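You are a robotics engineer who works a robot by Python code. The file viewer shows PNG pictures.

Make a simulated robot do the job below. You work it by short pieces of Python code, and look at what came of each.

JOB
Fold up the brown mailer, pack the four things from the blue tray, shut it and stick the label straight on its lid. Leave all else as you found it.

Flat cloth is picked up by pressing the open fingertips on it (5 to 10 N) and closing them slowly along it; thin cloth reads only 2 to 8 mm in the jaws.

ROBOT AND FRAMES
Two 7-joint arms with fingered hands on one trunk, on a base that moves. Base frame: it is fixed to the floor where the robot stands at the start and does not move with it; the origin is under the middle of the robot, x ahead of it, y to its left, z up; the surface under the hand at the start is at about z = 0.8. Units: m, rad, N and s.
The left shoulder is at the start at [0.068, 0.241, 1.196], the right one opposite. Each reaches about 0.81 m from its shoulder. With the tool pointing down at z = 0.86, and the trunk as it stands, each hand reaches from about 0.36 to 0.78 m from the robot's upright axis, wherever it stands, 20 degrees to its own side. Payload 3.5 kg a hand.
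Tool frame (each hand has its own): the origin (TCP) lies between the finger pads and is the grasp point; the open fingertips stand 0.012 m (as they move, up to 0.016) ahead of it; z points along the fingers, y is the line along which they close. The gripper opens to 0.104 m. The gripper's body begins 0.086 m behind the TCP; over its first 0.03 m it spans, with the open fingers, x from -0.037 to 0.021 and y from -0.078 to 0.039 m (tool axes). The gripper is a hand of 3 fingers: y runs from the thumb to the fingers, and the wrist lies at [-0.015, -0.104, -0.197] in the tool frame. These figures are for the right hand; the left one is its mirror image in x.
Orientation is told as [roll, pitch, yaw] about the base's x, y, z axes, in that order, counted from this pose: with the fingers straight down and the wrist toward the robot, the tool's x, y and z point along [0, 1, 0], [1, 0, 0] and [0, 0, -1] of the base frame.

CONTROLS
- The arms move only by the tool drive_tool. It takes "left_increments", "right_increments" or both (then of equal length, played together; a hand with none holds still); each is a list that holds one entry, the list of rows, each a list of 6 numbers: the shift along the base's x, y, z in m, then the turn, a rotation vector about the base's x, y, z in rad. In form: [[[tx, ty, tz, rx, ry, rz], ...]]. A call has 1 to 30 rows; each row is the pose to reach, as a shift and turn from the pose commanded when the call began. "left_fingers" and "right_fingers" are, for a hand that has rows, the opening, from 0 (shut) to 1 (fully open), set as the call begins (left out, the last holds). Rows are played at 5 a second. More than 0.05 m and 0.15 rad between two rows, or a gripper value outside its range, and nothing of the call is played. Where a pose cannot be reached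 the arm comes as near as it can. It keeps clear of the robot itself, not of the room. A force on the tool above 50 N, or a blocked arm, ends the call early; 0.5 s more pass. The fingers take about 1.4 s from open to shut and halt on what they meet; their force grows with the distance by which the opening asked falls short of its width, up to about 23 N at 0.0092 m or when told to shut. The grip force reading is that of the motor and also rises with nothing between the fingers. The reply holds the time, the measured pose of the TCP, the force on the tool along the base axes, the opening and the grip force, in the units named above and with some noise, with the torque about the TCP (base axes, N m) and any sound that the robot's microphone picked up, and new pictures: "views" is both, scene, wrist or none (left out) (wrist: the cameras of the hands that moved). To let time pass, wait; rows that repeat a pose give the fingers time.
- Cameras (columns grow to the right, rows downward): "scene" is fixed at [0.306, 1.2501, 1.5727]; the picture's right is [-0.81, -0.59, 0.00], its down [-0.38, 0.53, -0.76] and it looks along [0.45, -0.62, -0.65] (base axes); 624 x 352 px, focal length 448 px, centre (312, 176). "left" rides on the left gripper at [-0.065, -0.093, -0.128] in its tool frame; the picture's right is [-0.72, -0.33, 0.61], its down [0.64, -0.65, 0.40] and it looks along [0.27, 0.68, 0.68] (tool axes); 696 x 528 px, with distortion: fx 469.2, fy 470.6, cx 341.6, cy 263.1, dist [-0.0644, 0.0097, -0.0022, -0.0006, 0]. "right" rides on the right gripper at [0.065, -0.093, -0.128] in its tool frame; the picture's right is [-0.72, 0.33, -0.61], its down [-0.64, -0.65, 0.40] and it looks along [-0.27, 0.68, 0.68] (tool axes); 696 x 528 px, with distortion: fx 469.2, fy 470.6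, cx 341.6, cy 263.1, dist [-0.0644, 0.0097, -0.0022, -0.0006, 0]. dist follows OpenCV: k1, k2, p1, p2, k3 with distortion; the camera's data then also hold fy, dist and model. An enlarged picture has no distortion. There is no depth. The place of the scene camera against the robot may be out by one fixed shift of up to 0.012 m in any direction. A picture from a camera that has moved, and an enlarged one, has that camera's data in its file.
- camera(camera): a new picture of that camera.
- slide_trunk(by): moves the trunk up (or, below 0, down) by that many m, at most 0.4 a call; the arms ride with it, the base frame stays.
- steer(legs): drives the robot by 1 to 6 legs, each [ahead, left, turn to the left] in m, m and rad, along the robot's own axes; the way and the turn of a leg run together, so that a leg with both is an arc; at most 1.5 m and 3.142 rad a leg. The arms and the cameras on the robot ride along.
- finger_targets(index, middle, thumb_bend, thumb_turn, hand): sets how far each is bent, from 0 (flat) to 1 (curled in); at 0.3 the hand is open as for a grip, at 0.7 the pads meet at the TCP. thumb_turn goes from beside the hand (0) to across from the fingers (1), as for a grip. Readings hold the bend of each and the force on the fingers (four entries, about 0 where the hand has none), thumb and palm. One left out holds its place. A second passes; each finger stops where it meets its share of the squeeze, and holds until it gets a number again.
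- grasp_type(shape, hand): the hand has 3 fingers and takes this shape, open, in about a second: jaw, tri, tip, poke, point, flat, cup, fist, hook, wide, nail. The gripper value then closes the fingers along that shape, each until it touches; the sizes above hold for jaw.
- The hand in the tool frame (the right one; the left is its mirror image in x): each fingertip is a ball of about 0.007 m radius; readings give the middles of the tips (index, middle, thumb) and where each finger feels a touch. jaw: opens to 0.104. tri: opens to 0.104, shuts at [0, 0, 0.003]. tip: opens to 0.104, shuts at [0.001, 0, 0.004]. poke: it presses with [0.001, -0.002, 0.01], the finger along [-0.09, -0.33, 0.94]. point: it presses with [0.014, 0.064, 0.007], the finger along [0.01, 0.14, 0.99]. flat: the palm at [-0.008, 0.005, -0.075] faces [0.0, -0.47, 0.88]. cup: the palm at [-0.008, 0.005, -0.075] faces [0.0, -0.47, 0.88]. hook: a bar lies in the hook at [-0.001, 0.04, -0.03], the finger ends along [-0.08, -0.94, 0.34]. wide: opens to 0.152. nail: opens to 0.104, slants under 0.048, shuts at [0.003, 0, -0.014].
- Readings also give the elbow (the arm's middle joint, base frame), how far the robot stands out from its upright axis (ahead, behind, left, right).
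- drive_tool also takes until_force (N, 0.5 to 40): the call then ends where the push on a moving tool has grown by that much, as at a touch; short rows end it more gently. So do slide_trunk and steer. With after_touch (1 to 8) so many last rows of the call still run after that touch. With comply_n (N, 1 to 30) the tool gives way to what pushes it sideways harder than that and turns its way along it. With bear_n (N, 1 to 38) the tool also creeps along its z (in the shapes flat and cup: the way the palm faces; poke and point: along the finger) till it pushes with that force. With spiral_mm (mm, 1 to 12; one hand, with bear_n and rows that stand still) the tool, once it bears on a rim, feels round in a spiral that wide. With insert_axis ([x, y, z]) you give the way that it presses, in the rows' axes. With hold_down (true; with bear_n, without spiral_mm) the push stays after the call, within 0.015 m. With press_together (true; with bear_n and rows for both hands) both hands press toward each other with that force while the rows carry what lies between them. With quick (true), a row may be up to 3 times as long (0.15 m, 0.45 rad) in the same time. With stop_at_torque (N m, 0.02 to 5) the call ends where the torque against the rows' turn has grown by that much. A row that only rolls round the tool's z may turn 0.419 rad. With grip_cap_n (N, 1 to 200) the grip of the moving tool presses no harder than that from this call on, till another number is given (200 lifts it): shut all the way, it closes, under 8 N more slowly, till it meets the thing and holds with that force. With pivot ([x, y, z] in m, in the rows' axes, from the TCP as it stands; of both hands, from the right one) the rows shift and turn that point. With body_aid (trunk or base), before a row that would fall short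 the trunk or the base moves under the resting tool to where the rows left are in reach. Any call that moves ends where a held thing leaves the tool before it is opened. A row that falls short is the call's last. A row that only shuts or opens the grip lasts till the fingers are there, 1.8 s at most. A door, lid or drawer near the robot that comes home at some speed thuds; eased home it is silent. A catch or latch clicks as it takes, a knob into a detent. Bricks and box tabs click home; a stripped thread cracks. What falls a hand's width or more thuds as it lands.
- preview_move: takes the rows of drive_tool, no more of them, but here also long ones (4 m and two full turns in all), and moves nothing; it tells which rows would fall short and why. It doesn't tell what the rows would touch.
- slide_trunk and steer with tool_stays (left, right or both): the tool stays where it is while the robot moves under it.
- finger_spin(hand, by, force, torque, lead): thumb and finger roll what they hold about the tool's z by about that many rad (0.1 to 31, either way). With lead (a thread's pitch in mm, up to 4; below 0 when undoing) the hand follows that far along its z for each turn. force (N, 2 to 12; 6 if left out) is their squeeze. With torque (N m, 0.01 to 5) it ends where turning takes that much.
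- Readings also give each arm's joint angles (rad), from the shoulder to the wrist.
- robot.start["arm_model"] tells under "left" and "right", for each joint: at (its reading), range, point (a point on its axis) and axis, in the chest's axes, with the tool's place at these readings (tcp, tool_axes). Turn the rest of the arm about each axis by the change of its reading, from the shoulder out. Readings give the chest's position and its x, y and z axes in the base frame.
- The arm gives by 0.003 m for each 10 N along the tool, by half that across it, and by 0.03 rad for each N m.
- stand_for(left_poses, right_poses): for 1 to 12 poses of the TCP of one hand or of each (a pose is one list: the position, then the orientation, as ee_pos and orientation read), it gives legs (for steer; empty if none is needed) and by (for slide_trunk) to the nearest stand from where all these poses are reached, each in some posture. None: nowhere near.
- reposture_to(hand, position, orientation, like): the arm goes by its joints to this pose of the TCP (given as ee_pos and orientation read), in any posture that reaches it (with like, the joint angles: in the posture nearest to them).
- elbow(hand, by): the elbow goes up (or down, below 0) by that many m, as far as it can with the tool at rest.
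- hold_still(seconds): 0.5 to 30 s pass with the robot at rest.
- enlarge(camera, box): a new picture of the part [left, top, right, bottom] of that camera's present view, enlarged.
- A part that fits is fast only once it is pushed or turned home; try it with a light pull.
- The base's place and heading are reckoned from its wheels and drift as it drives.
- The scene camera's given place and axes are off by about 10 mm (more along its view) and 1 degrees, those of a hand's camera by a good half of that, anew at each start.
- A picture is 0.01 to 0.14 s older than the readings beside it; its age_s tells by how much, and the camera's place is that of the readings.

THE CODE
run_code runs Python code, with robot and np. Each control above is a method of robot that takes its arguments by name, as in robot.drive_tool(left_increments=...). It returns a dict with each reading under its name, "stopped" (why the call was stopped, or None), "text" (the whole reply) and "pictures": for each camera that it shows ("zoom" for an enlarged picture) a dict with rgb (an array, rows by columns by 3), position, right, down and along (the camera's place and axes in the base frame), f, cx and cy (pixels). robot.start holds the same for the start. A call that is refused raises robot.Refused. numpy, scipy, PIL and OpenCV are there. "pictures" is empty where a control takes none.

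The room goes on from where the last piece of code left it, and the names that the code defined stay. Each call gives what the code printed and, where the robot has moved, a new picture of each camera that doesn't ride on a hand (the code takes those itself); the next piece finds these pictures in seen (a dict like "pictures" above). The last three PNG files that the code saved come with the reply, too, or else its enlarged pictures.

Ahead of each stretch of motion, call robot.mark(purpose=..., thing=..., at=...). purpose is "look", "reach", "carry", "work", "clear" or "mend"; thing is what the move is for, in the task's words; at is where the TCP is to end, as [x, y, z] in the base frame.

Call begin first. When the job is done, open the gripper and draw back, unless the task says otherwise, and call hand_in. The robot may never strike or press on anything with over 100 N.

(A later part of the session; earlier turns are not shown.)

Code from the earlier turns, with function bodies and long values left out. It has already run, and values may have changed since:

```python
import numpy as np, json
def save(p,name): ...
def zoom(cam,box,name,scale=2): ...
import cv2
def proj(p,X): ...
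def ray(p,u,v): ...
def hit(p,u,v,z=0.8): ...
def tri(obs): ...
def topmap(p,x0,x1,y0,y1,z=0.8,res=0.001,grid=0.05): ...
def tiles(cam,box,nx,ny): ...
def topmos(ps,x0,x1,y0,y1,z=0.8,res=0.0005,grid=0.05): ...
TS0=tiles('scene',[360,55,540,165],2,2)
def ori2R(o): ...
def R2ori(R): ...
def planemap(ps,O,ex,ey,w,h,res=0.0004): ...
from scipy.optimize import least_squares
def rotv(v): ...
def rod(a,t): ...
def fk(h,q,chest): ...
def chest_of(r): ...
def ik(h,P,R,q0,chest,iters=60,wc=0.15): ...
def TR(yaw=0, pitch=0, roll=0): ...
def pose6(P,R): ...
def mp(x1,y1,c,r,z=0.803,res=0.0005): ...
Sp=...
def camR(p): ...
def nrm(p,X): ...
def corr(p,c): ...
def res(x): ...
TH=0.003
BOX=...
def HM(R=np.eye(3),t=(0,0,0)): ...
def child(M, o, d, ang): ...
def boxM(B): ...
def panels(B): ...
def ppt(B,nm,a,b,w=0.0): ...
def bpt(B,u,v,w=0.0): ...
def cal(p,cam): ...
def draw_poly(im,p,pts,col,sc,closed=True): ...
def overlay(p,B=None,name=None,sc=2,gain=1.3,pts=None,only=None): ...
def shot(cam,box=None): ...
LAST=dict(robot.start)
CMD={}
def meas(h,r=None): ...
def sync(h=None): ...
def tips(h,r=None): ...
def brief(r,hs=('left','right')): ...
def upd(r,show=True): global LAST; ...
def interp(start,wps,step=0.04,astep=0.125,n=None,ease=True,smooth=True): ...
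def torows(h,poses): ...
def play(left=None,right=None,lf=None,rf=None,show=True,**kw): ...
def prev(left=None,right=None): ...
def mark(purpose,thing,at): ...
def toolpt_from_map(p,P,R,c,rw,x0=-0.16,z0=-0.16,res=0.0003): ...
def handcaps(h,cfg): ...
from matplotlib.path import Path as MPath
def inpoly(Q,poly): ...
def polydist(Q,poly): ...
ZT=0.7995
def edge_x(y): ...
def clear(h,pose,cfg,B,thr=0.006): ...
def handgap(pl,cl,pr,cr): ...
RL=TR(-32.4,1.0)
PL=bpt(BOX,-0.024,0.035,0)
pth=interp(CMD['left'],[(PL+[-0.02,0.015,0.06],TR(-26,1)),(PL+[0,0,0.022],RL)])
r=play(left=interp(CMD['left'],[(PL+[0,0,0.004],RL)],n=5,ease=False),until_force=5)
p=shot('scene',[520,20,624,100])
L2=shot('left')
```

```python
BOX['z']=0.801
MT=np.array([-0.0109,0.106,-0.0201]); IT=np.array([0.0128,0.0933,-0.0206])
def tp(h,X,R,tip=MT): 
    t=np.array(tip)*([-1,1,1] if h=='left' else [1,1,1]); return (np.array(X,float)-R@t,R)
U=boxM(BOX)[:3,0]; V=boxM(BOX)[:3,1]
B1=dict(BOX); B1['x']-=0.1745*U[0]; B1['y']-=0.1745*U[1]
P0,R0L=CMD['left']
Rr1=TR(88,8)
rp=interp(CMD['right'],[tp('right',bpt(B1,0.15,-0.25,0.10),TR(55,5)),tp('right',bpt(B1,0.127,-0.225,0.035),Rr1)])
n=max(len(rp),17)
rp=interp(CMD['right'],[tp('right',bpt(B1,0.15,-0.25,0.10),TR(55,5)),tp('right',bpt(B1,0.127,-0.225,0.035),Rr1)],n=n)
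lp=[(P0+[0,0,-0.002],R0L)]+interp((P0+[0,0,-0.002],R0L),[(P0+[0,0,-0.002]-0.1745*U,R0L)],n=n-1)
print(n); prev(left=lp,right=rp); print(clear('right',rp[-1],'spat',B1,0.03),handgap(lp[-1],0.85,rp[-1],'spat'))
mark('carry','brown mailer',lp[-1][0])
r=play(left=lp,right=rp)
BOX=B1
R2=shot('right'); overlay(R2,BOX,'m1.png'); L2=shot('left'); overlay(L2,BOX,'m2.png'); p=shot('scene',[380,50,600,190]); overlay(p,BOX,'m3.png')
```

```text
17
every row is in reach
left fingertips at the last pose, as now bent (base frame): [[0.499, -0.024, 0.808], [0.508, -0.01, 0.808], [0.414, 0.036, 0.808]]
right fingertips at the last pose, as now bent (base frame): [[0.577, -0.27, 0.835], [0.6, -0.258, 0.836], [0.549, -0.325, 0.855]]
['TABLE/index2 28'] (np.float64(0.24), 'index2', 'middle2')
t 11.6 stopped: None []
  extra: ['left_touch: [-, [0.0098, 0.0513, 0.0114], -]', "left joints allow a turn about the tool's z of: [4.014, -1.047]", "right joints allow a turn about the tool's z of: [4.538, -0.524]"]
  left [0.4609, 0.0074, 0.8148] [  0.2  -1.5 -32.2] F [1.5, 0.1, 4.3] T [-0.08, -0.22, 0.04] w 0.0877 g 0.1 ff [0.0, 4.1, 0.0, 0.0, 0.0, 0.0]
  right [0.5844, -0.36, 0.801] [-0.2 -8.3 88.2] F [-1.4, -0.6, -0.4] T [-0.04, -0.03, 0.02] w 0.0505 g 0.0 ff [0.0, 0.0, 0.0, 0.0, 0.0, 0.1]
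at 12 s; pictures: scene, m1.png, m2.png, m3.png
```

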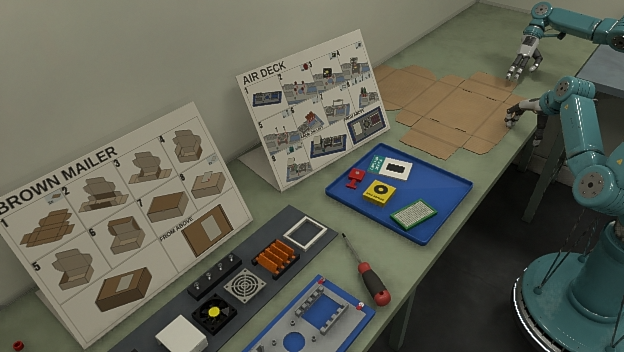

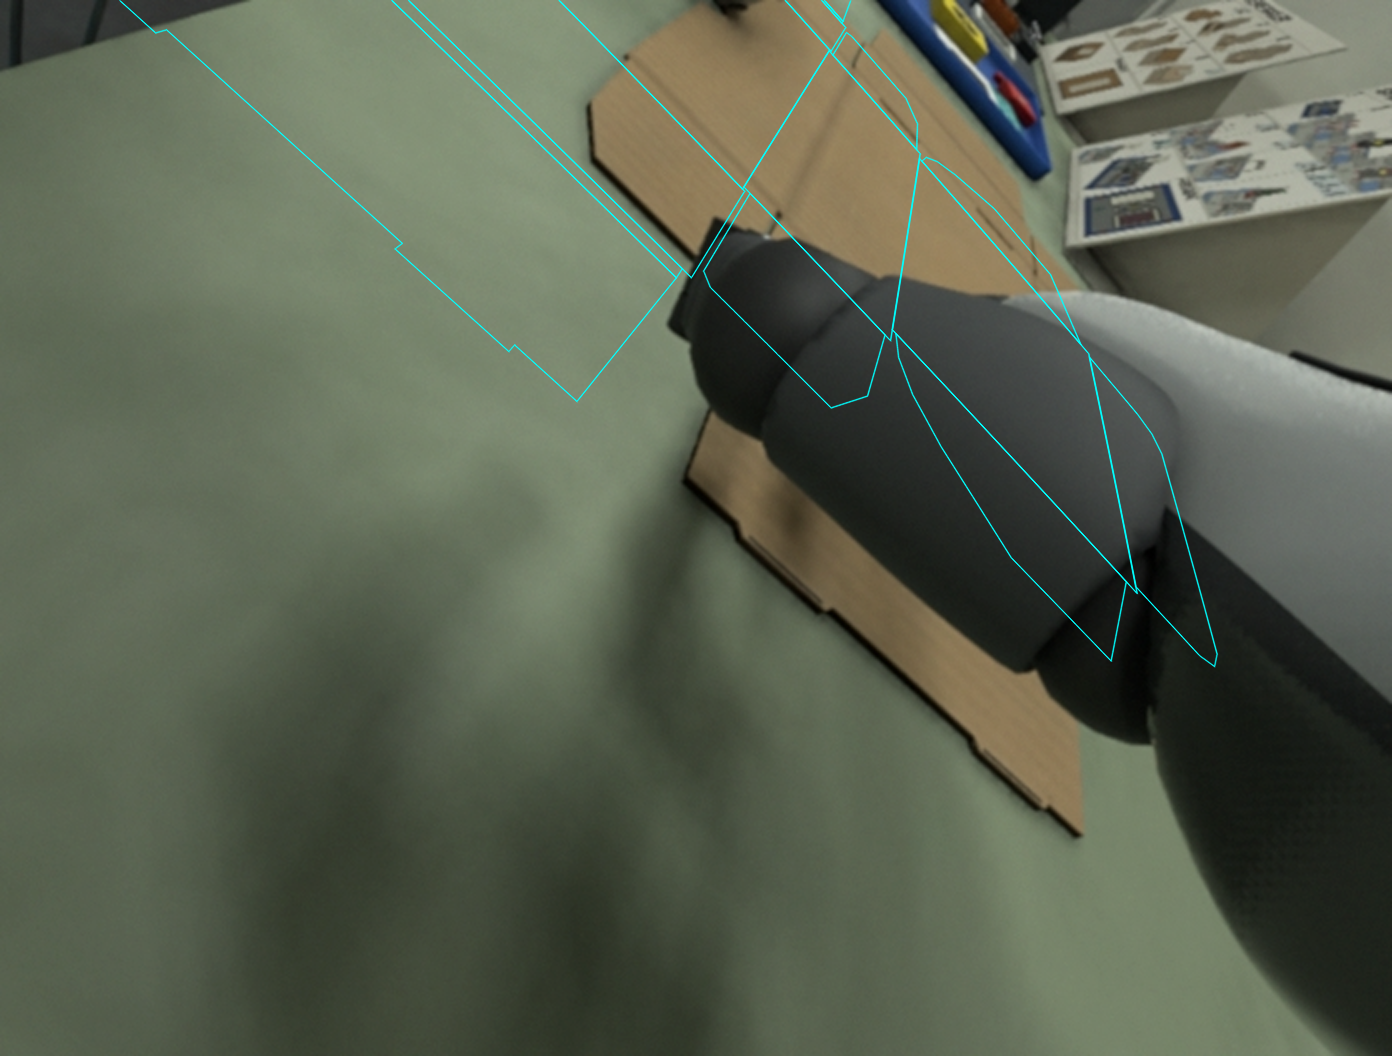

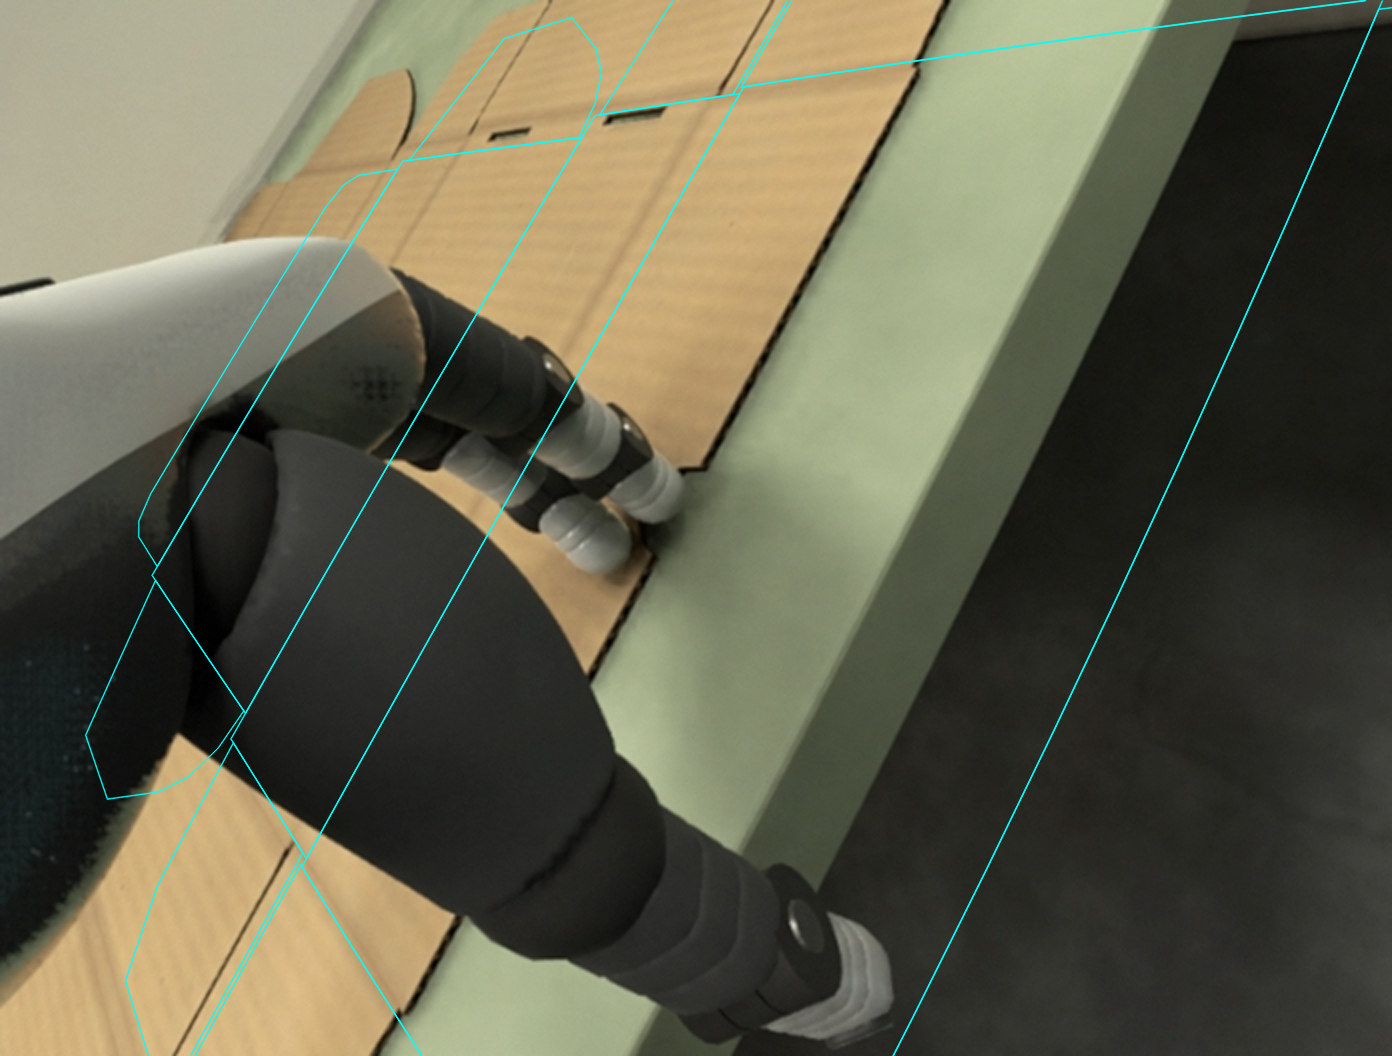

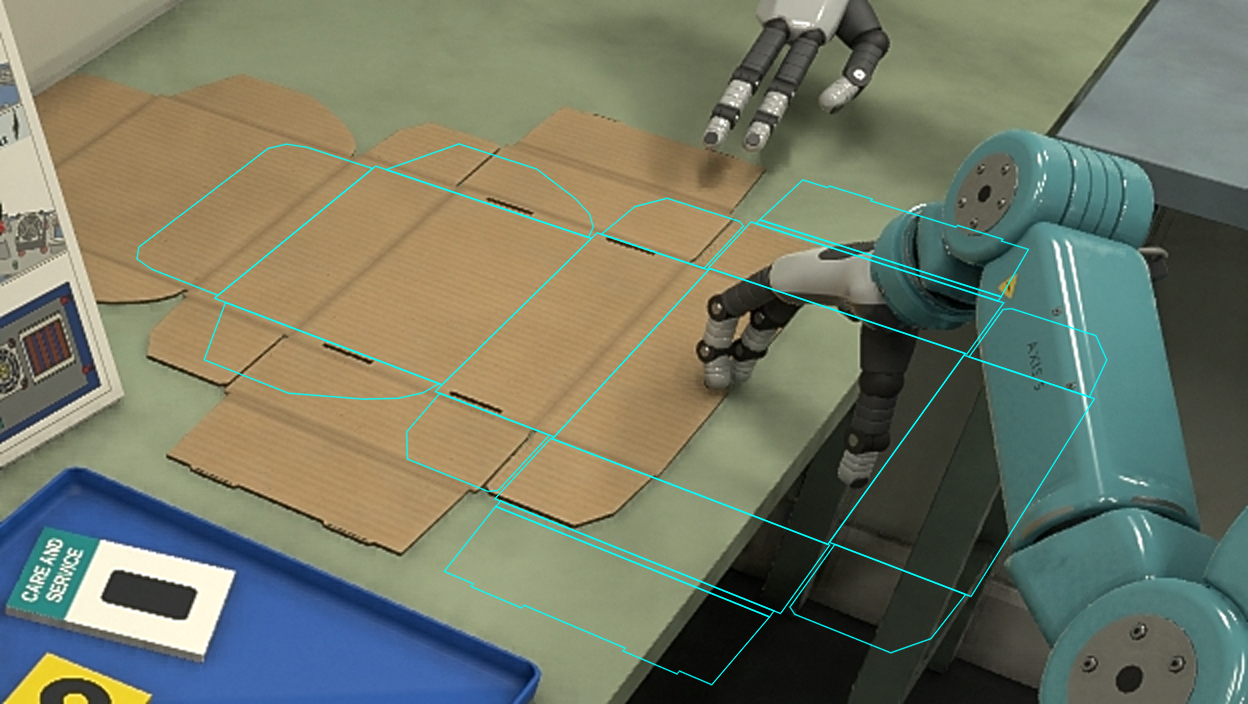

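```python
BOX.update(x=0.6568,y=-0.0345)
TS1=tiles('scene',[360,55,540,165],2,2)
A=topmos(TS0,0.43,1.06,-0.35,0.28,z=0.803,grid=0); Bm=topmos(TS1,0.43,1.06,-0.35,0.28,z=0.803,grid=0)
def shift(A,B,c,r,w=45):
    a=cv2.cvtColor(A[r-w:r+w,c-w:c+w],cv2.COLOR_RGB2GRAY).astype(np.float32); b=cv2.cvtColor(B[r-w:r+w,c-w:c+w],cv2.COLOR_RGB2GRAY).astype(np.float32)
    M=np.eye(2,3,dtype=np.float32); cc,M=cv2.findTransformECC(a,b,M,cv2.MOTION_TRANSLATION,(3,100,1e-6),None,3); return np.round(M[:,2]*0.5,2),round(cc,3)
for k in ['sFL','sBL','sBR','iwLf','iwLb','beL1','wR1','beR1']: print(k,shift(A,Bm,*map(int,Sp[k])))
print('board',shift(A,Bm,150,540))
overlay(shot('scene',[360,55,464,113]),None,'m1.png')
print(LAST['text'])
```

```text
sFL (array([-0.02,  0.48], dtype=float32), 0.997)
sBL (array([-0.06,  0.48], dtype=float32), 0.997)
sBR (array([-0.03,  0.35], dtype=float32), 0.991)
iwLf (array([0.1, 0.5], dtype=float32), 0.991)
iwLb (array([-0.05,  0.62], dtype=float32), 0.982)
beL1 (array([-0.06,  0.27], dtype=float32), 0.994)
wR1 (array([-0.19,  0.46], dtype=float32), 0.966)
beR1 (array([-0.03,  0.4 ], dtype=float32), 0.852)
board (array([-0.,  0.], dtype=float32), 1.0)
t: 11.6
left_ee_pos: [0.4609, 0.0074, 0.8148]
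left_orientation: [0.003, -0.027, -0.562]
left_contact_force: [1.5, 0.1, 4.3]
left_wrist_torque: [-0.08, -0.22, 0.04]
left_gripper_width: 0.0877
left_grip_force: 0.1
left_shape: jaw
left_bend: [0.36, 0.37, 0.36, 0.98]
left_finger forces: [0.0, 4.1, 0.0, 0.0, 0.0, 0.0]
left_fingertips: [[-0.0058, 0.051, 0.0041], [0.0117, 0.0499, 0.0038], [0.0005, -0.0519, 0.0033]]
left_touch: [-, [0.0098, 0.0513, 0.0114], -]
left_joint angles: [0.38, 0.382, -0.871, 2.154, 0.171, -1.375, 0.454]
left_elbow: [0.2296, 0.3039, 0.9212]
right_ee_pos: [0.5844, -0.36, 0.801]
right_orientation: [-0.004, -0.145, 1.539]
right_contact_force: [-1.4, -0.6, -0.4]
right_wrist_torque: [-0.04, -0.03, 0.02]
right_gripper_width: 0.0505
right_grip_force: 0.0
right_shape: fingers
right_bend: [0.01, 0.0, 0.99, 0.05]
right_finger forces: [0.0, 0.0, 0.0, 0.0, 0.0, 0.1]
right_fingertips: [[0.0122, 0.0938, -0.0217], [-0.0109, 0.106, -0.0201], [0.0399, 0.0419, -0.0472]]
right_joint angles: [0.794, 0.532, -0.157, 0.897, 1.295, -1.698, -1.702]
right_elbow: [0.3273, -0.4169, 1.0058]
left joints allow a turn about the tool's z of: [4.014, -1.047]
right joints allow a turn about the tool's z of: [4.538, -0.524]
trunk travel left (down, up): [-0.293, 0.462]
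robot x, y, heading: [0.0704, -0.0329, 0.002]
stands out: [0.562, 0.24, 0.402, 0.516]
chest position: [0.1237, -0.029, 1.1983]
chest axes: [[0.9911, 0.0009, -0.1333], [-0.0009, 1.0, 0.0], [0.1333, 0.0001, 0.9911]]
at 12 s; pictures: m1.png
```

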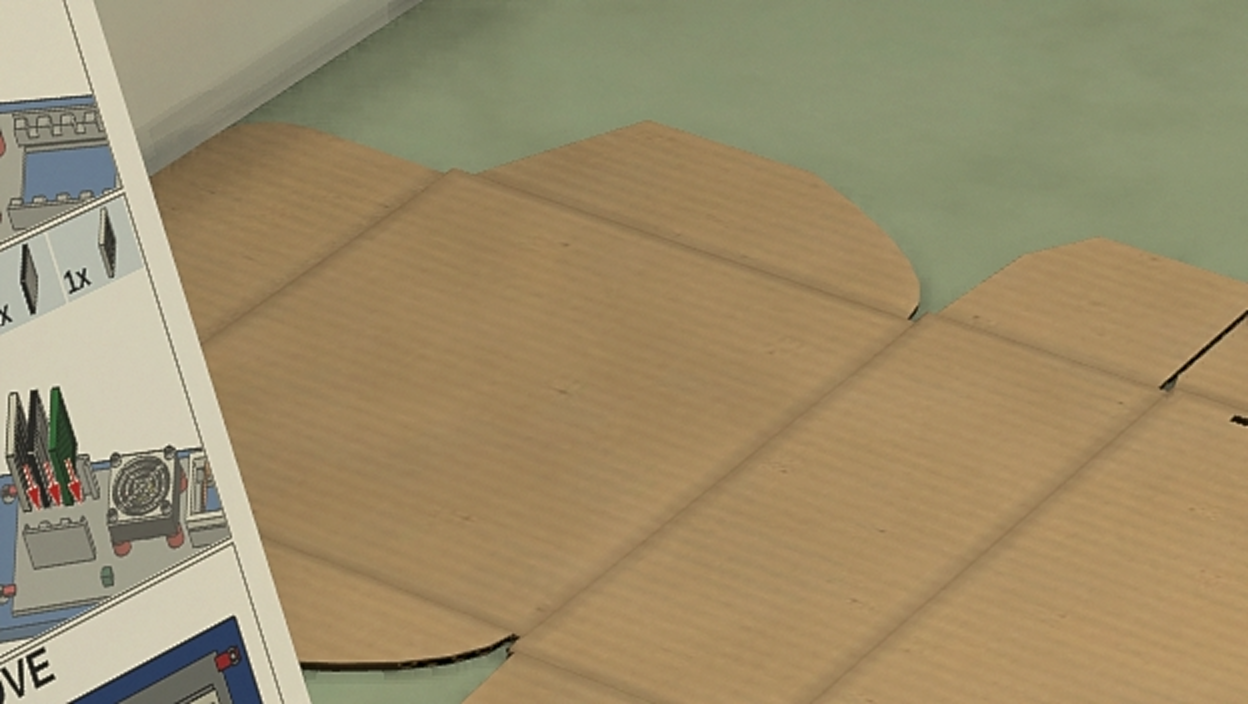

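```python
def ikpath(h,poses,q0=None,verbose=False):
    ch=chest_of(LAST); q=np.array(q0 if q0 is not None else LAST[h+'_joint angles']); we=0; wm=9; ez=9
    for P,R in poses:
        q,e,m,pts=ik(h,P,R,q,ch,iters=15); we=max(we,e); wm=min(wm,m); ez=min(ez,pts[3][2])
        if verbose: print(np.round(q,2),round(e,4),round(m,2))
    return 'err %.4f margin %.2f elbow z %.3f'%(we,wm,ez),np.round(q,2)
BOX.update(x=0.6563)
MTL=np.array([-0.0108,0.0514,0.0046])   # middle tip, jaw 0.85, right-hand convention
RLp=TR(-6,-6); RRp=TR(42,-8)
XL=bpt(BOX,0.076+0.016,0.24); XL[2]=0.8062
XR=bpt(BOX,0.076+0.017,-0.243); XR[2]=0.8062
PLc,RLc=CMD['left']
lw=[(PLc+[0.01,0.01,0.03],TR(-30,0)),tp('left',XL+[-0.03,-0.02,0.045],TR(-10,-5),MTL),tp('left',XL+[0,0,0.015],RLp,MTL)]
rw=[tp('right',XR+[-0.03,0,0.04],TR(50,-5),IT),tp('right',XR+[0,0,0.015],RRp,IT)]
n=max(len(interp(CMD['left'],lw)),len(interp(CMD['right'],rw)))
lp=interp(CMD['left'],lw,n=n); rp=interp(CMD['right'],rw,n=n)
lp+=interp(lp[-1],[tp('left',XL,RLp,MTL)],n=3,ease=False); rp+=interp(rp[-1],[tp('right',XR,RRp,IT)],n=3,ease=False)
print(n,ikpath('left',lp),ikpath('right',rp)); prev(left=lp,right=rp)
print(clear('left',lp[-1],0.85,BOX,0.012),clear('right',rp[-1],'spat',BOX,0.012))
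```

```text
10 ('err 0.0000 margin 0.33 elbow z 0.925', array([ 0.93,  0.41, -0.69,  1.19,  0.57, -1.17,  0.33])) ('err 0.0000 margin 0.36 elbow z 1.008', array([ 0.93,  0.55, -0.54,  0.96,  1.08, -1.19, -0.74]))
every row is in reach
left fingertips at the last pose, as now bent (base frame): [[0.755, 0.185, 0.807], [0.756, 0.202, 0.807], [0.654, 0.202, 0.819]]
right fingertips at the last pose, as now bent (base frame): [[0.74, -0.282, 0.807], [0.764, -0.291, 0.804], [0.685, -0.293, 0.839]]
['iL/index2+ 8', 'TABLE/middle2 0'] ['iR/index2+ 10', 'TABLE/middle2 -3']
at 12 s; pictures: scene
```

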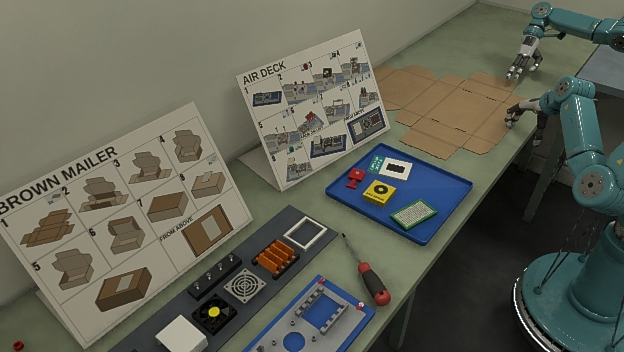

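```python
from scipy.optimize import brentq
IT=np.array([0.0124,0.0936,-0.0212])
def TRl(yaw,pitch,dz=-0.001):
    ro=brentq(lambda a:(TR(yaw,pitch,a)@(IT-MT))[2]-dz,-40,40); return TR(yaw,pitch,ro)
RRp=TRl(42,-6)
rw=[tp('right',XR+[-0.03,0,0.04],TRl(50,-4),IT),tp('right',XR+[0,0,0.015],RRp,IT)]
n=max(len(interp(CMD['left'],lw)),len(interp(CMD['right'],rw)))
lp=interp(CMD['left'],lw,n=n); rp=interp(CMD['right'],rw,n=n)
lp+=interp(lp[-1],[tp('left',XL,RLp,MTL)],n=3,ease=False); rp+=interp(rp[-1],[tp('right',XR,RRp,IT)],n=3,ease=False)
print(ikpath('right',rp),clear('right',rp[-1],'spat',BOX,0.012))
mark('mend','brown mailer',lp[-1][0])
r=play(left=lp,right=rp)
print(tips('left'),tips('right'))
overlay(shot('scene',[380,50,560,160]),BOX,'m1.png')
```

```text
('err 0.0000 margin 0.36 elbow z 1.007', array([ 0.81,  0.57, -0.48,  1.15,  0.94, -1.12, -0.7 ])) ['iR/index2+ 8', 'TABLE/index2 -1']
t 14.7 stopped: None []
  extra: ['left_touch: [-, [0.008, 0.0523, 0.0121], -]', "left joints allow a turn about the tool's z of: [0.873, -1.396]", "right joints allow a turn about the tool's z of: [2.443, -0.524]"]
  left [0.7058, 0.1973, 0.8165] [ 0.2  5.8 -6.4] F [-0.7, 1.1, 2.5] T [-0.01, -0.08, 0.02] w 0.0884 g 0.0 ff [0.0, 2.0, 0.1, 0.1, 0.0, 0.0]
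  right [0.6785, -0.3571, 0.796] [-8.4  6.  42.2] F [-0.4, -0.3, 0.0] T [0.02, -0.01, -0.01] w 0.0504 g 0.1 ff [0.1, 0.2, 0.0, 0.0, 0.0, 0.0]
[[0.7552 0.186  0.8073]
 [0.757  0.2031 0.8071]
 [0.6542 0.2036 0.8185]] [[ 0.7399 -0.2815  0.8054]
 [ 0.7636 -0.2906  0.8063]
 [ 0.6819 -0.2921  0.8345]]
at 15 s; pictures: scene, m1.png
```

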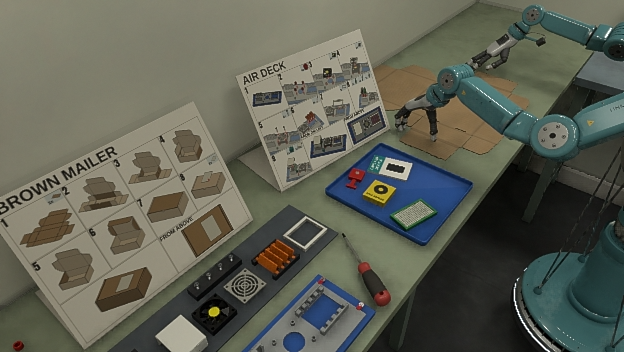

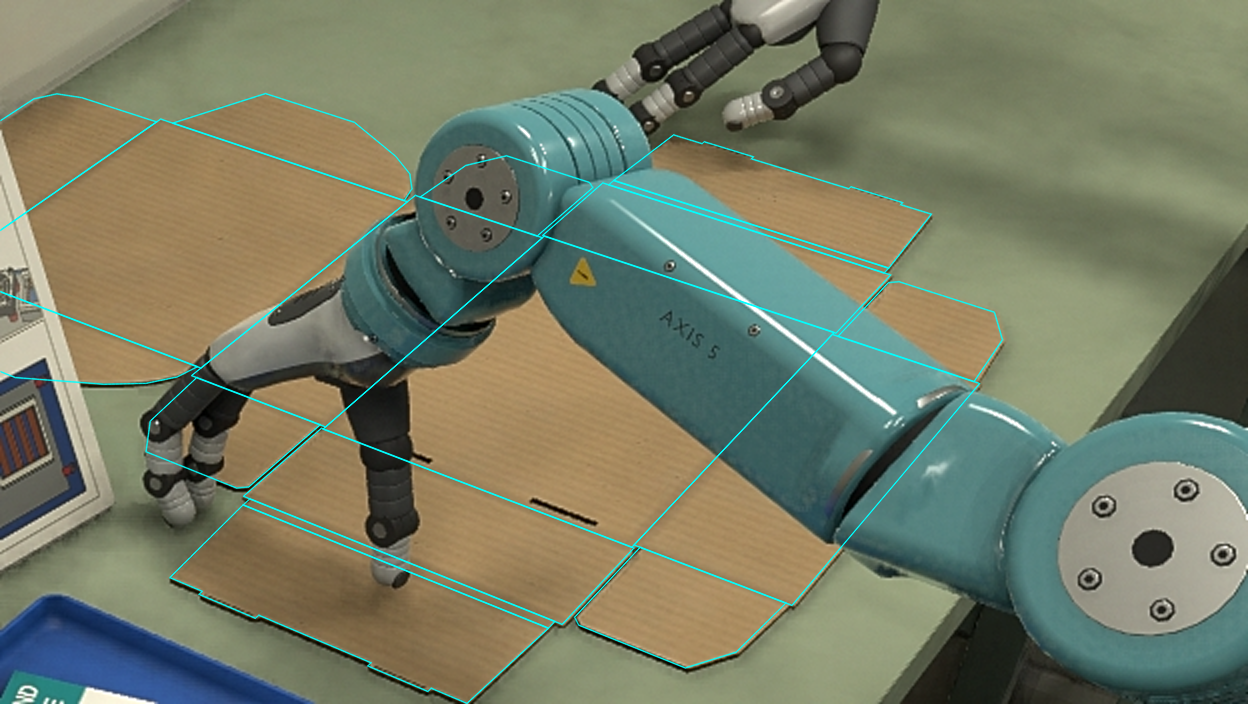

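```python
def pullposes(ds,dzr=-0.0015,dzl=0.0):
    lp=[];rp=[]
    for d in ds:
        f=min(1,d/0.185)
        lp.append(tp('left',XL-U*d+[0,0,dzl],RLp,MTL))
        rp.append(tp('right',XR-U*(d+0.001)+[0,0,dzr],TRl(42+46*f,-6+12*f),IT))
    return lp,rp
lp,rp=pullposes([0.004,0.010,0.018,0.028,0.040])
mark('carry','brown mailer',tp('left',XL-U*0.1846,RLp,MTL)[0])
r=play(left=lp,right=rp); print(tips('left')[1],tips('right')[0])
B1=dict(BOX); B1['x']-=0.0294*U[0]; B1['y']-=0.0294*U[1]
overlay(shot('scene',[380,50,560,160]),B1,'m1.png'); overlay(shot('right'),B1,'m2.png',sc=1)
```

```text
t 16.2 stopped: None []
  extra: ['left_touch: [[-0.0057, 0.0497, 0.0086], [0.0079, 0.0503, 0.0107], -]', 'right_touch: [-, [-0.0096, 0.1073, -0.0134], -]', "left joints allow a turn about the tool's z of: [1.222, -1.745]", "right joints allow a turn about the tool's z of: [2.967, -0.698]"]
  left [0.6657, 0.1982, 0.8179] [ 0.2  5.8 -6.2] F [0.0, 0.5, 1.5] T [-0.01, -0.03, -0.03] w 0.0878 g 0.1 ff [0.7, 0.4, 0.0, 0.0, 0.1, 0.0]
  right [0.6516, -0.3646, 0.7915] [-7.1  3.2 51.9] F [0.0, -0.4, 1.5] T [0.04, -0.02, -0.02] w 0.051 g 0.3 ff [0.1, 0.5, 0.1, 0.0, 0.0, 0.0]
[0.7168 0.2041 0.8085] [ 0.7002 -0.28    0.8083]
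at 16 s; pictures: scene, m1.png, m2.png
```

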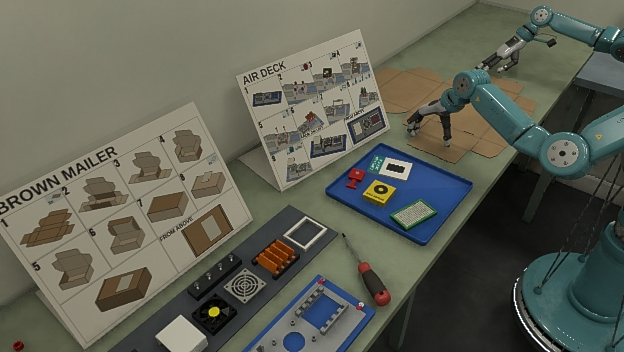

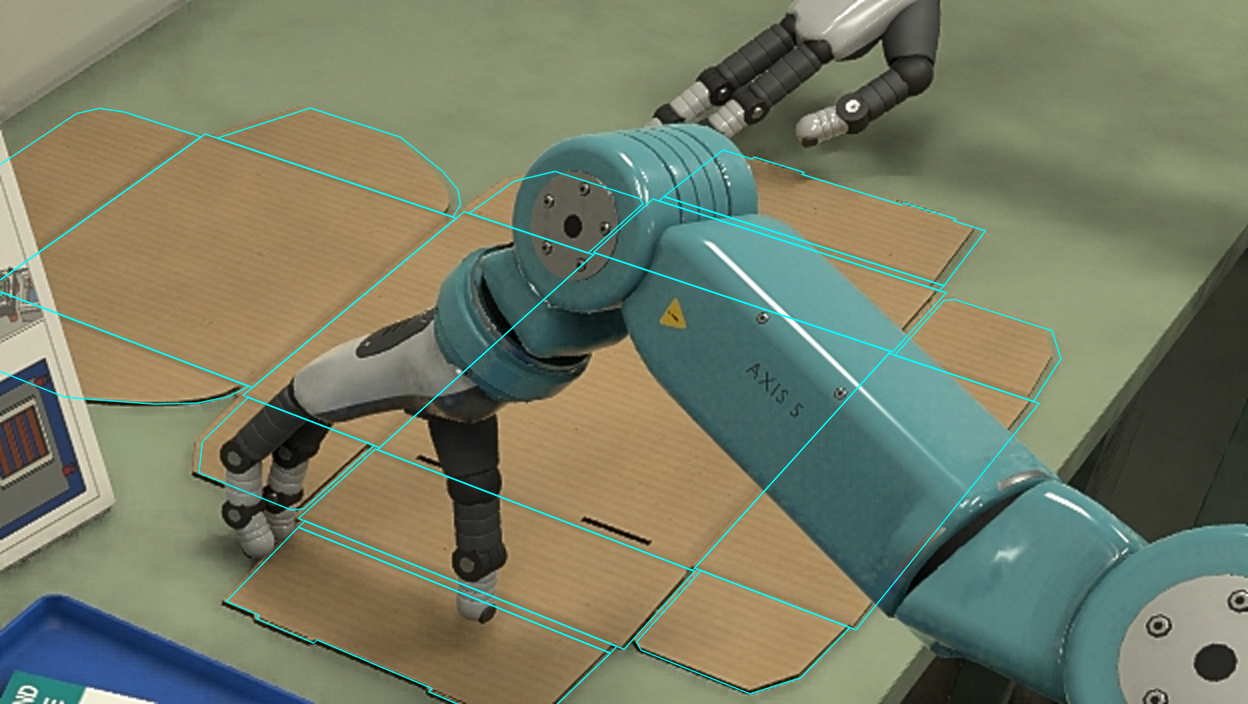

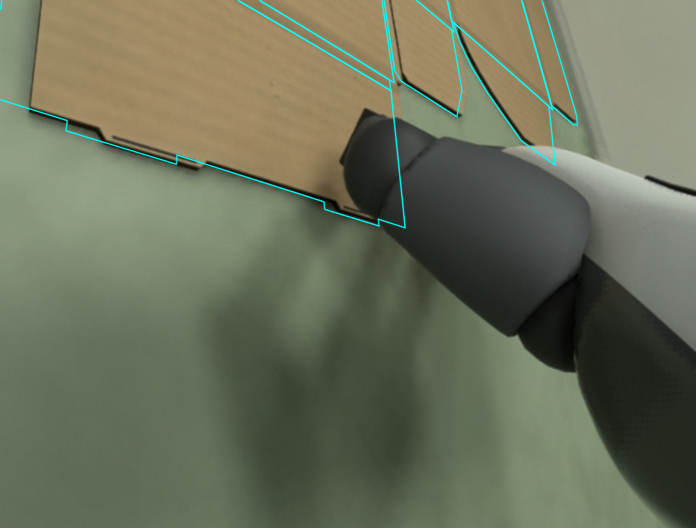

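```python
print(LAST['right_fingertips'],LAST['right_bend'],tips('right'),CMD['right'][0])
from scipy.optimize import minimize
def edgeimg(p):
    rgb=cv2.GaussianBlur(p['rgb'].astype(np.float32),(0,0),0.8); s=rgb.sum(2)+20
    c=(rgb[...,0]-rgb[...,1])/s
    return c
def outline_pts(B,names,step=0.004):
    out=[]
    for nm,(M,poly) in panels(B).items():
        if nm not in names: continue
        poly=np.array(poly); cen=poly.mean(0)
        for a,b in zip(poly,np.roll(poly,-1,0)):
            if abs(a[0])<1e-9 and abs(b[0])<1e-9: continue
            L=np.linalg.norm(b-a); d=(b-a)/L; nrm_=np.array([d[1],-d[0]]); nrm_*=np.sign(nrm_@((a+b)/2-cen))
            k=max(1,int(round(L/step)))
            for t in (np.arange(k)+0.5)/k: out.append((nm,a+t*(b-a),nrm_))
    return out
def fitbox(ps,B,keys,names=None,rounds=(10,6,4,3),verbose=True):
    # brown/not-brown edge fit of the inner-face outline
    B=dict(B); names=names or [k for k in panels(B) if k!='base']; pts=outline_pts(B,names)
    sc=np.array([0.001 if k in 'xyz' else 1.0 for k in keys]); Es=[edgeimg(p) for p in ps]
    def world(Bx):
        P=panels(Bx); return np.array([(P[n][0]@[a[0],a[1],TH/2,1])[:3] for n,a,_ in pts]),np.array([(P[n][0]@[a[0]+0.001*d[0],a[1]+0.001*d[1],TH/2,1])[:3] for n,a,d in pts])
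    for mm in rounds:
        X,X2=world(B); T=[]
        for p,E in zip(ps,Es):
            uv,z=proj(p,X); uv2,_=proj(p,X2); H,W=E.shape; n=uv2-uv; ppm=np.linalg.norm(n,axis=1); n/=ppm[:,None]+1e-9
            ok=(z>0.03)&(uv[:,0]>5)&(uv[:,0]<W-5)&(uv[:,1]>5)&(uv[:,1]<H-5)&(np.linalg.norm(((X-p['position'])@camR(p))[:,:2],axis=1)<1.1*z)
            s=np.linspace(-1,1,41)[None]*np.maximum(mm*ppm,3)[:,None]
            prof=cv2.remap(E,(uv[:,0:1]+s*n[:,0:1]).astype(np.float32),(uv[:,1:2]+s*n[:,1:2]).astype(np.float32),cv2.INTER_LINEAR,borderMode=cv2.BORDER_REPLICATE)
            thr=0.5*(prof[:,:4].mean(1)+prof[:,-4:].mean(1)); ok&=(prof[:,:4].mean(1)>0.055)&(prof[:,-4:].mean(1)<0.02)
            j=np.argmax(prof<thr[:,None],axis=1); off=s[np.arange(len(j)),j]
            T.append((np.where(ok)[0],uv+off[:,None]*n,n,z/p['f']))
        x0=np.array([B[k] for k in keys],float)
        def f(x):
            Bx=dict(B); Bx.update(zip(keys,x0+x*sc)); X,_=world(Bx); o=[]
            for p,(i,t,n,mpp) in zip(ps,T): o+=list(((proj(p,X[i])[0]-t[i])*n[i]).sum(1)*mpp[i]*1000)
            return np.r_[o,x*0.02]
        so=least_squares(f,np.zeros(len(keys)),loss='cauchy',f_scale=max(0.5,mm/4)); B.update(zip(keys,map(float,x0+so.x*sc)))
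    if verbose: print({k:round(B[k],4) for k in keys},'n',[len(t[0]) for t in T],'med',np.round(np.median(np.abs(so.fun)),2))
    return B
pS=shot('scene',[380,50,560,160]); pR=shot('right'); pL=shot('left')
for ps in ([pS],[pR],[pL],[pS,pR,pL]): B2=fitbox(ps,B1,['x','y','yaw'])
overlay(pS,B2,'m1.png'); overlay(pL,B2,'m2.png',sc=1)
```

```text
[[0.0111, 0.0955, -0.0236], [-0.0108, 0.1069, -0.0195], [0.0391, 0.0419, -0.0494]] [0.0, 0.0, 0.97, 0.05] [[ 0.7002 -0.28    0.8083]
 [ 0.7247 -0.2848  0.8063]
 [ 0.6436 -0.3021  0.8333]] [ 0.6515 -0.3631  0.7908]
{'x': 0.6296, 'y': -0.0321, 'yaw': -2.1699} n [307] med 0.63
{'x': 0.6171, 'y': -0.0428, 'yaw': -1.9305} n [4] med 0.18
{'x': 0.6283, 'y': -0.0342, 'yaw': -1.7846} n [82] med 0.26
{'x': 0.6299, 'y': -0.0329, 'yaw': -2.1329} n [307, 3, 29] med 0.7
at 16 s; pictures: m1.png, m2.png
```

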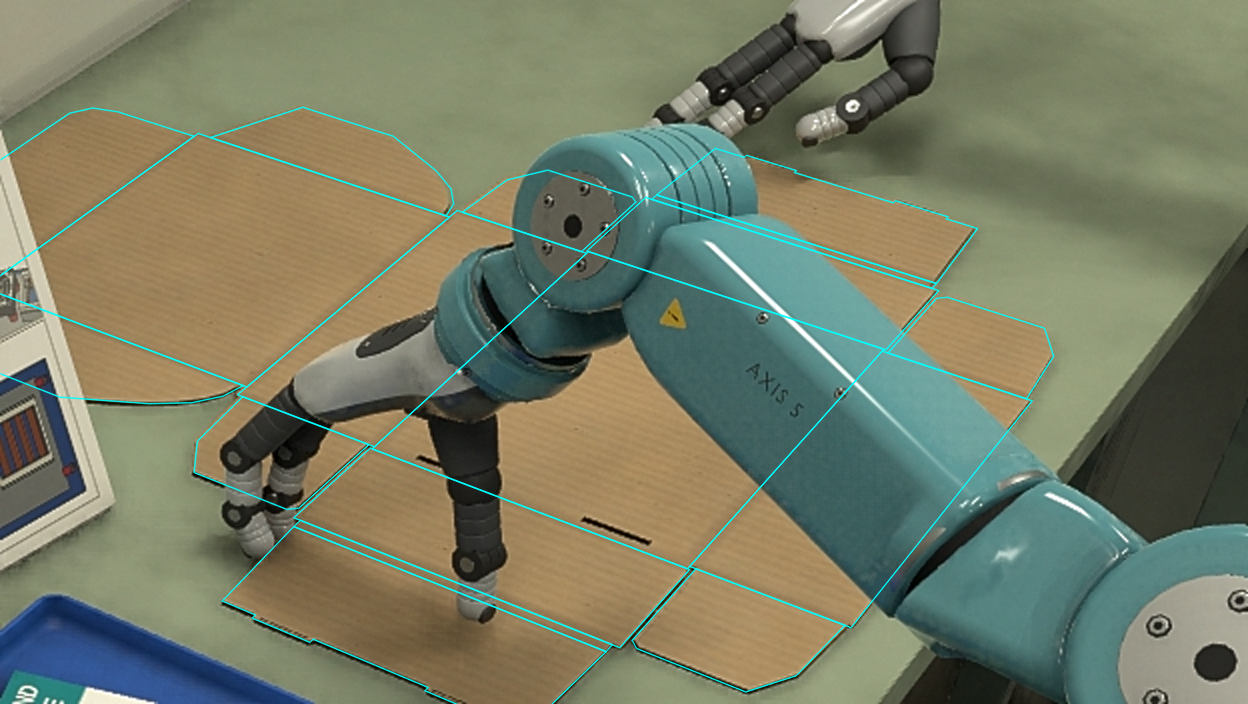

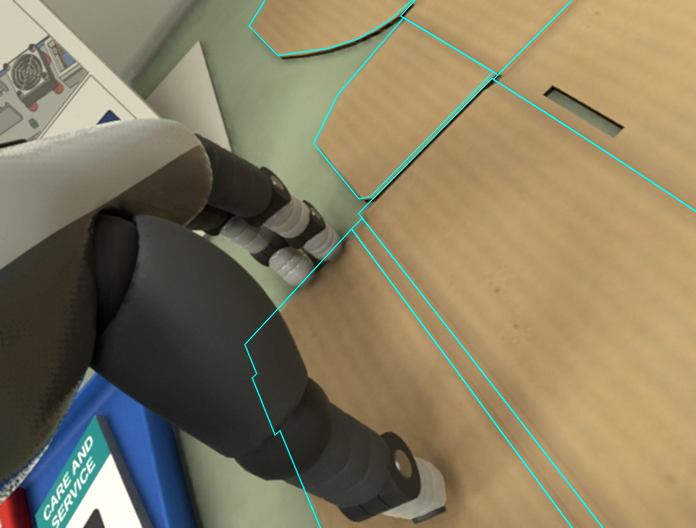

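```python
BOX.update(x=0.6293,y=-0.0335,yaw=-2.0)
ds=[0.043,0.052,0.066,0.082,0.098,0.114,0.130,0.146,0.161,0.174,0.183,0.187]
lp,rp=pullposes(ds,dzr=-0.004,dzl=-0.0015)
rp=[(P-U*0.002*min(1,i/4),R) for i,(P,R) in enumerate(rp)]
print(ikpath('left',lp),ikpath('right',rp))
r=play(left=lp,right=rp); print(tips('left')[1],tips('right')[0],r['right_fingertips'])
B1=dict(BOX); B1['x']-=0.147*U[0]; B1['y']-=0.147*U[1]; B1['yaw']=-2.3
pS=shot('scene',[400,60,600,180]); pR=shot('right'); pL=shot('left')
for ps in ([pS],[pR],[pL],[pS,pR,pL]): B2=fitbox(ps,B1,['x','y','yaw'])
overlay(pS,B2,'m1.png'); overlay(pL,B2,'m2.png',sc=1); overlay(pR,B2,'m3.png',sc=1)
```

```text
('err 0.0000 margin 0.43 elbow z 0.969', array([ 0.39,  0.74, -0.57,  2.08,  0.46, -1.37,  0.66])) ('err 0.0000 margin 0.51 elbow z 0.982', array([ 0.67,  0.69, -0.4 ,  1.06,  1.54, -1.49, -1.67]))
t 19.1 stopped: None []
  extra: ['left_touch: [[-0.0059, 0.049, 0.0089], [0.0084, 0.052, 0.0125], -]', 'right_touch: [[0.0147, 0.0959, -0.0198], [-0.0107, 0.1071, -0.0148], -]', "left joints allow a turn about the tool's z of: [3.665, -1.396]", "right joints allow a turn about the tool's z of: [2.793, -1.571]"]
  left [0.519, 0.2047, 0.8173] [ 0.2  5.4 -6.2] F [1.1, -0.8, 3.4] T [-0.01, -0.18, -0.01] w 0.088 g 0.1 ff [1.4, 2.2, 0.0, 0.0, 0.0, 0.0]
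  right [0.5579, -0.3648, 0.7744] [-2.1 -6.2 87.9] F [1.1, 0.5, 1.4] T [0.21, 0.03, -0.09] w 0.0509 g 1.3 ff [0.6, 1.7, 0.0, 0.1, 0.0, 0.0]
[0.5701 0.211  0.8085] [ 0.5494 -0.272   0.8078] [[0.0111, 0.0955, -0.0236], [-0.0116, 0.1081, -0.0211], [0.0397, 0.0425, -0.0491]]
{'x': 0.48, 'y': -0.0236, 'yaw': -2.9779} n [343] med 0.8
{'x': 0.4811, 'y': -0.025, 'yaw': -1.9517} n [4] med 0.01
{'x': 0.4804, 'y': -0.0266, 'yaw': -2.7089} n [74] med 0.34
{'x': 0.4799, 'y': -0.0238, 'yaw': -3.0029} n [346, 1, 39] med 0.66
at 19 s; pictures: scene, m1.png, m2.png, m3.png
```

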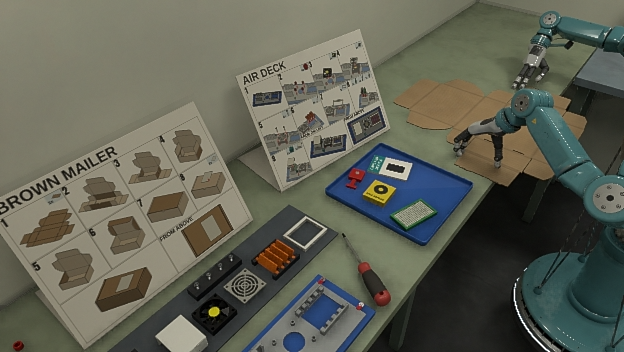

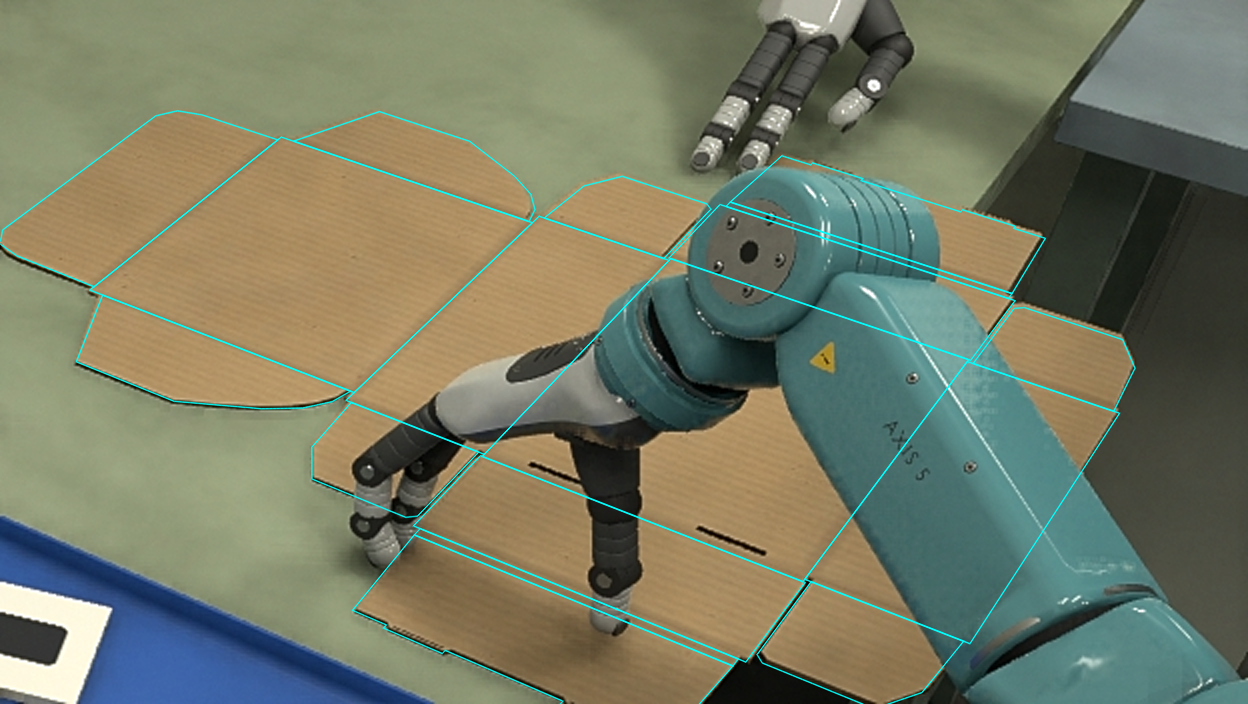

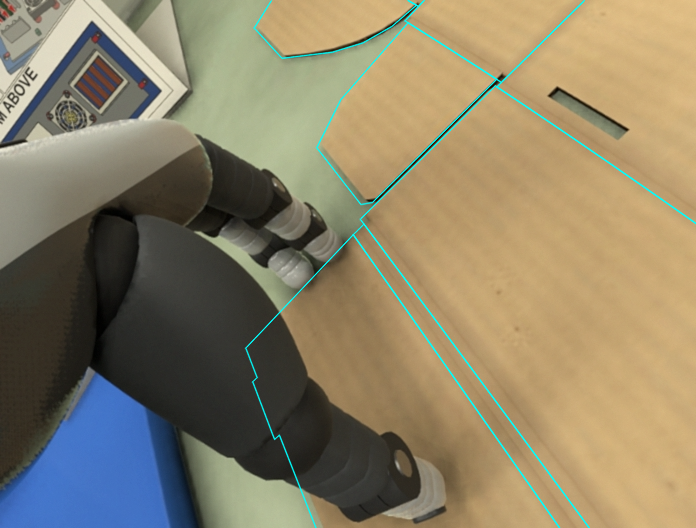

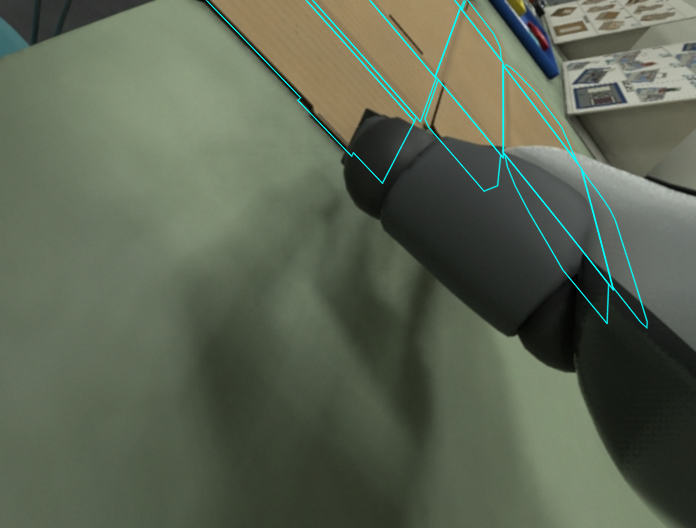

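```python
BOX.update(x=0.4802,y=-0.0255,yaw=-2.8)
U=boxM(BOX)[:3,0]; V=boxM(BOX)[:3,1]
RL=TR(-32.8,0.5); PL=bpt(BOX,-0.024,0.035,0)
PLc,RLc=CMD['left']
lw=[(PLc+[0.003,-0.008,0.022],TR(-8,-5)),(PL+[0.012,0.045,0.045],TR(-26,-1)),(PL+[0,0,0.024],RL)]
RRp=TR(87.2,3)
XR=bpt(BOX,0.132,-0.212); XR[2]=0.8115
PRc,RRc=CMD['right']
rw=[(PRc+[0.004,0.002,0.008],RRc),tp('right',XR,RRp)]
n=len(interp(CMD['left'],lw))
lp=interp(CMD['left'],lw); rp=interp(CMD['right'],rw,n=n)
print(n,ikpath('left',lp),ikpath('right',rp),clear('right',rp[-1],'spat',BOX,0.02))
mark('reach','brown mailer',PL+[0,0,0.012])
r=play(left=lp,right=rp)
r=play(left=interp(CMD['left'],[(PL+[0,0,0.004],RL)],n=5,ease=False),until_force=4)
print(tips('left'),tips('right'))
pL=shot('left'); overlay(pL,BOX,'m2.png',sc=1)
```

```text
7 ('err 0.0000 margin 0.26 elbow z 0.935', array([ 0.48,  0.43, -0.94,  2.18,  0.24, -1.41,  0.54])) ('err 0.0000 margin 0.42 elbow z 0.990', array([ 0.81,  0.65, -0.5 ,  0.99,  1.5 , -1.49, -1.59])) ['eBR/middle2+ 12', 'TABLE/index2 4']
t 21.0 stopped: None []
  extra: ["left joints allow a turn about the tool's z of: [4.014, -1.047]", "right joints allow a turn about the tool's z of: [4.363, -0.698]"]
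  left [0.4567, 0.0111, 0.8245] [ -0.1  -0.5 -32.7] F [0.0, -0.2, 0.4] T [0.02, -0.02, -0.01] w 0.0881 g 0.2 ff [0.1, 0.0, 0.0, 0.0, 0.0, 0.0]
  right [0.5862, -0.3485, 0.7867] [-0.2 -2.9 87.3] F [-0.1, -0.9, 0.2] T [0.01, 0.02, -0.02] w 0.0505 g 0.0 ff [0.1, 0.1, 0.1, 0.1, 0.0, 0.0]
t 22.5 stopped: stopped in row 5 (left hand): the force on the tool changed by as much as was asked; the commanded pose now lies on the row's line, as far along as the tool got []
  extra: ['left_touch: [-, [0.0079, 0.052, 0.0113], -]', "left joints allow a turn about the tool's z of: [4.014, -1.047]", "stopped in row 5 (left hand): the force on the tool changed by as much as was asked; the commanded pose now lies on the row's line, as far along as the tool got"]
  left [0.458, 0.0118, 0.8147] [ -0.2  -0.6 -32.7] F [-0.8, -0.1, 1.1] T [-0.02, -0.01, -0.04] w 0.0881 g 0.0 ff [0.0, 1.0, 0.0, 0.0, 0.1, 0.0]
  right [0.5859, -0.3485, 0.7865] [-0.2 -3.  87.4] F [0.7, 0.6, -0.5] T [0.0, 0.0, 0.01] w 0.0506 g 0.0 ff [0.0, 0.1, 0.0, 0.1, 0.0, 0.0]
[[ 0.4976 -0.0209  0.8118]
 [ 0.5063 -0.0067  0.8112]
 [ 0.4146  0.0402  0.8108]] [[ 0.5787 -0.2534  0.8154]
 [ 0.6014 -0.2445  0.8108]
 [ 0.5488 -0.307   0.8377]]
at 22 s; pictures: scene, m2.png
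```

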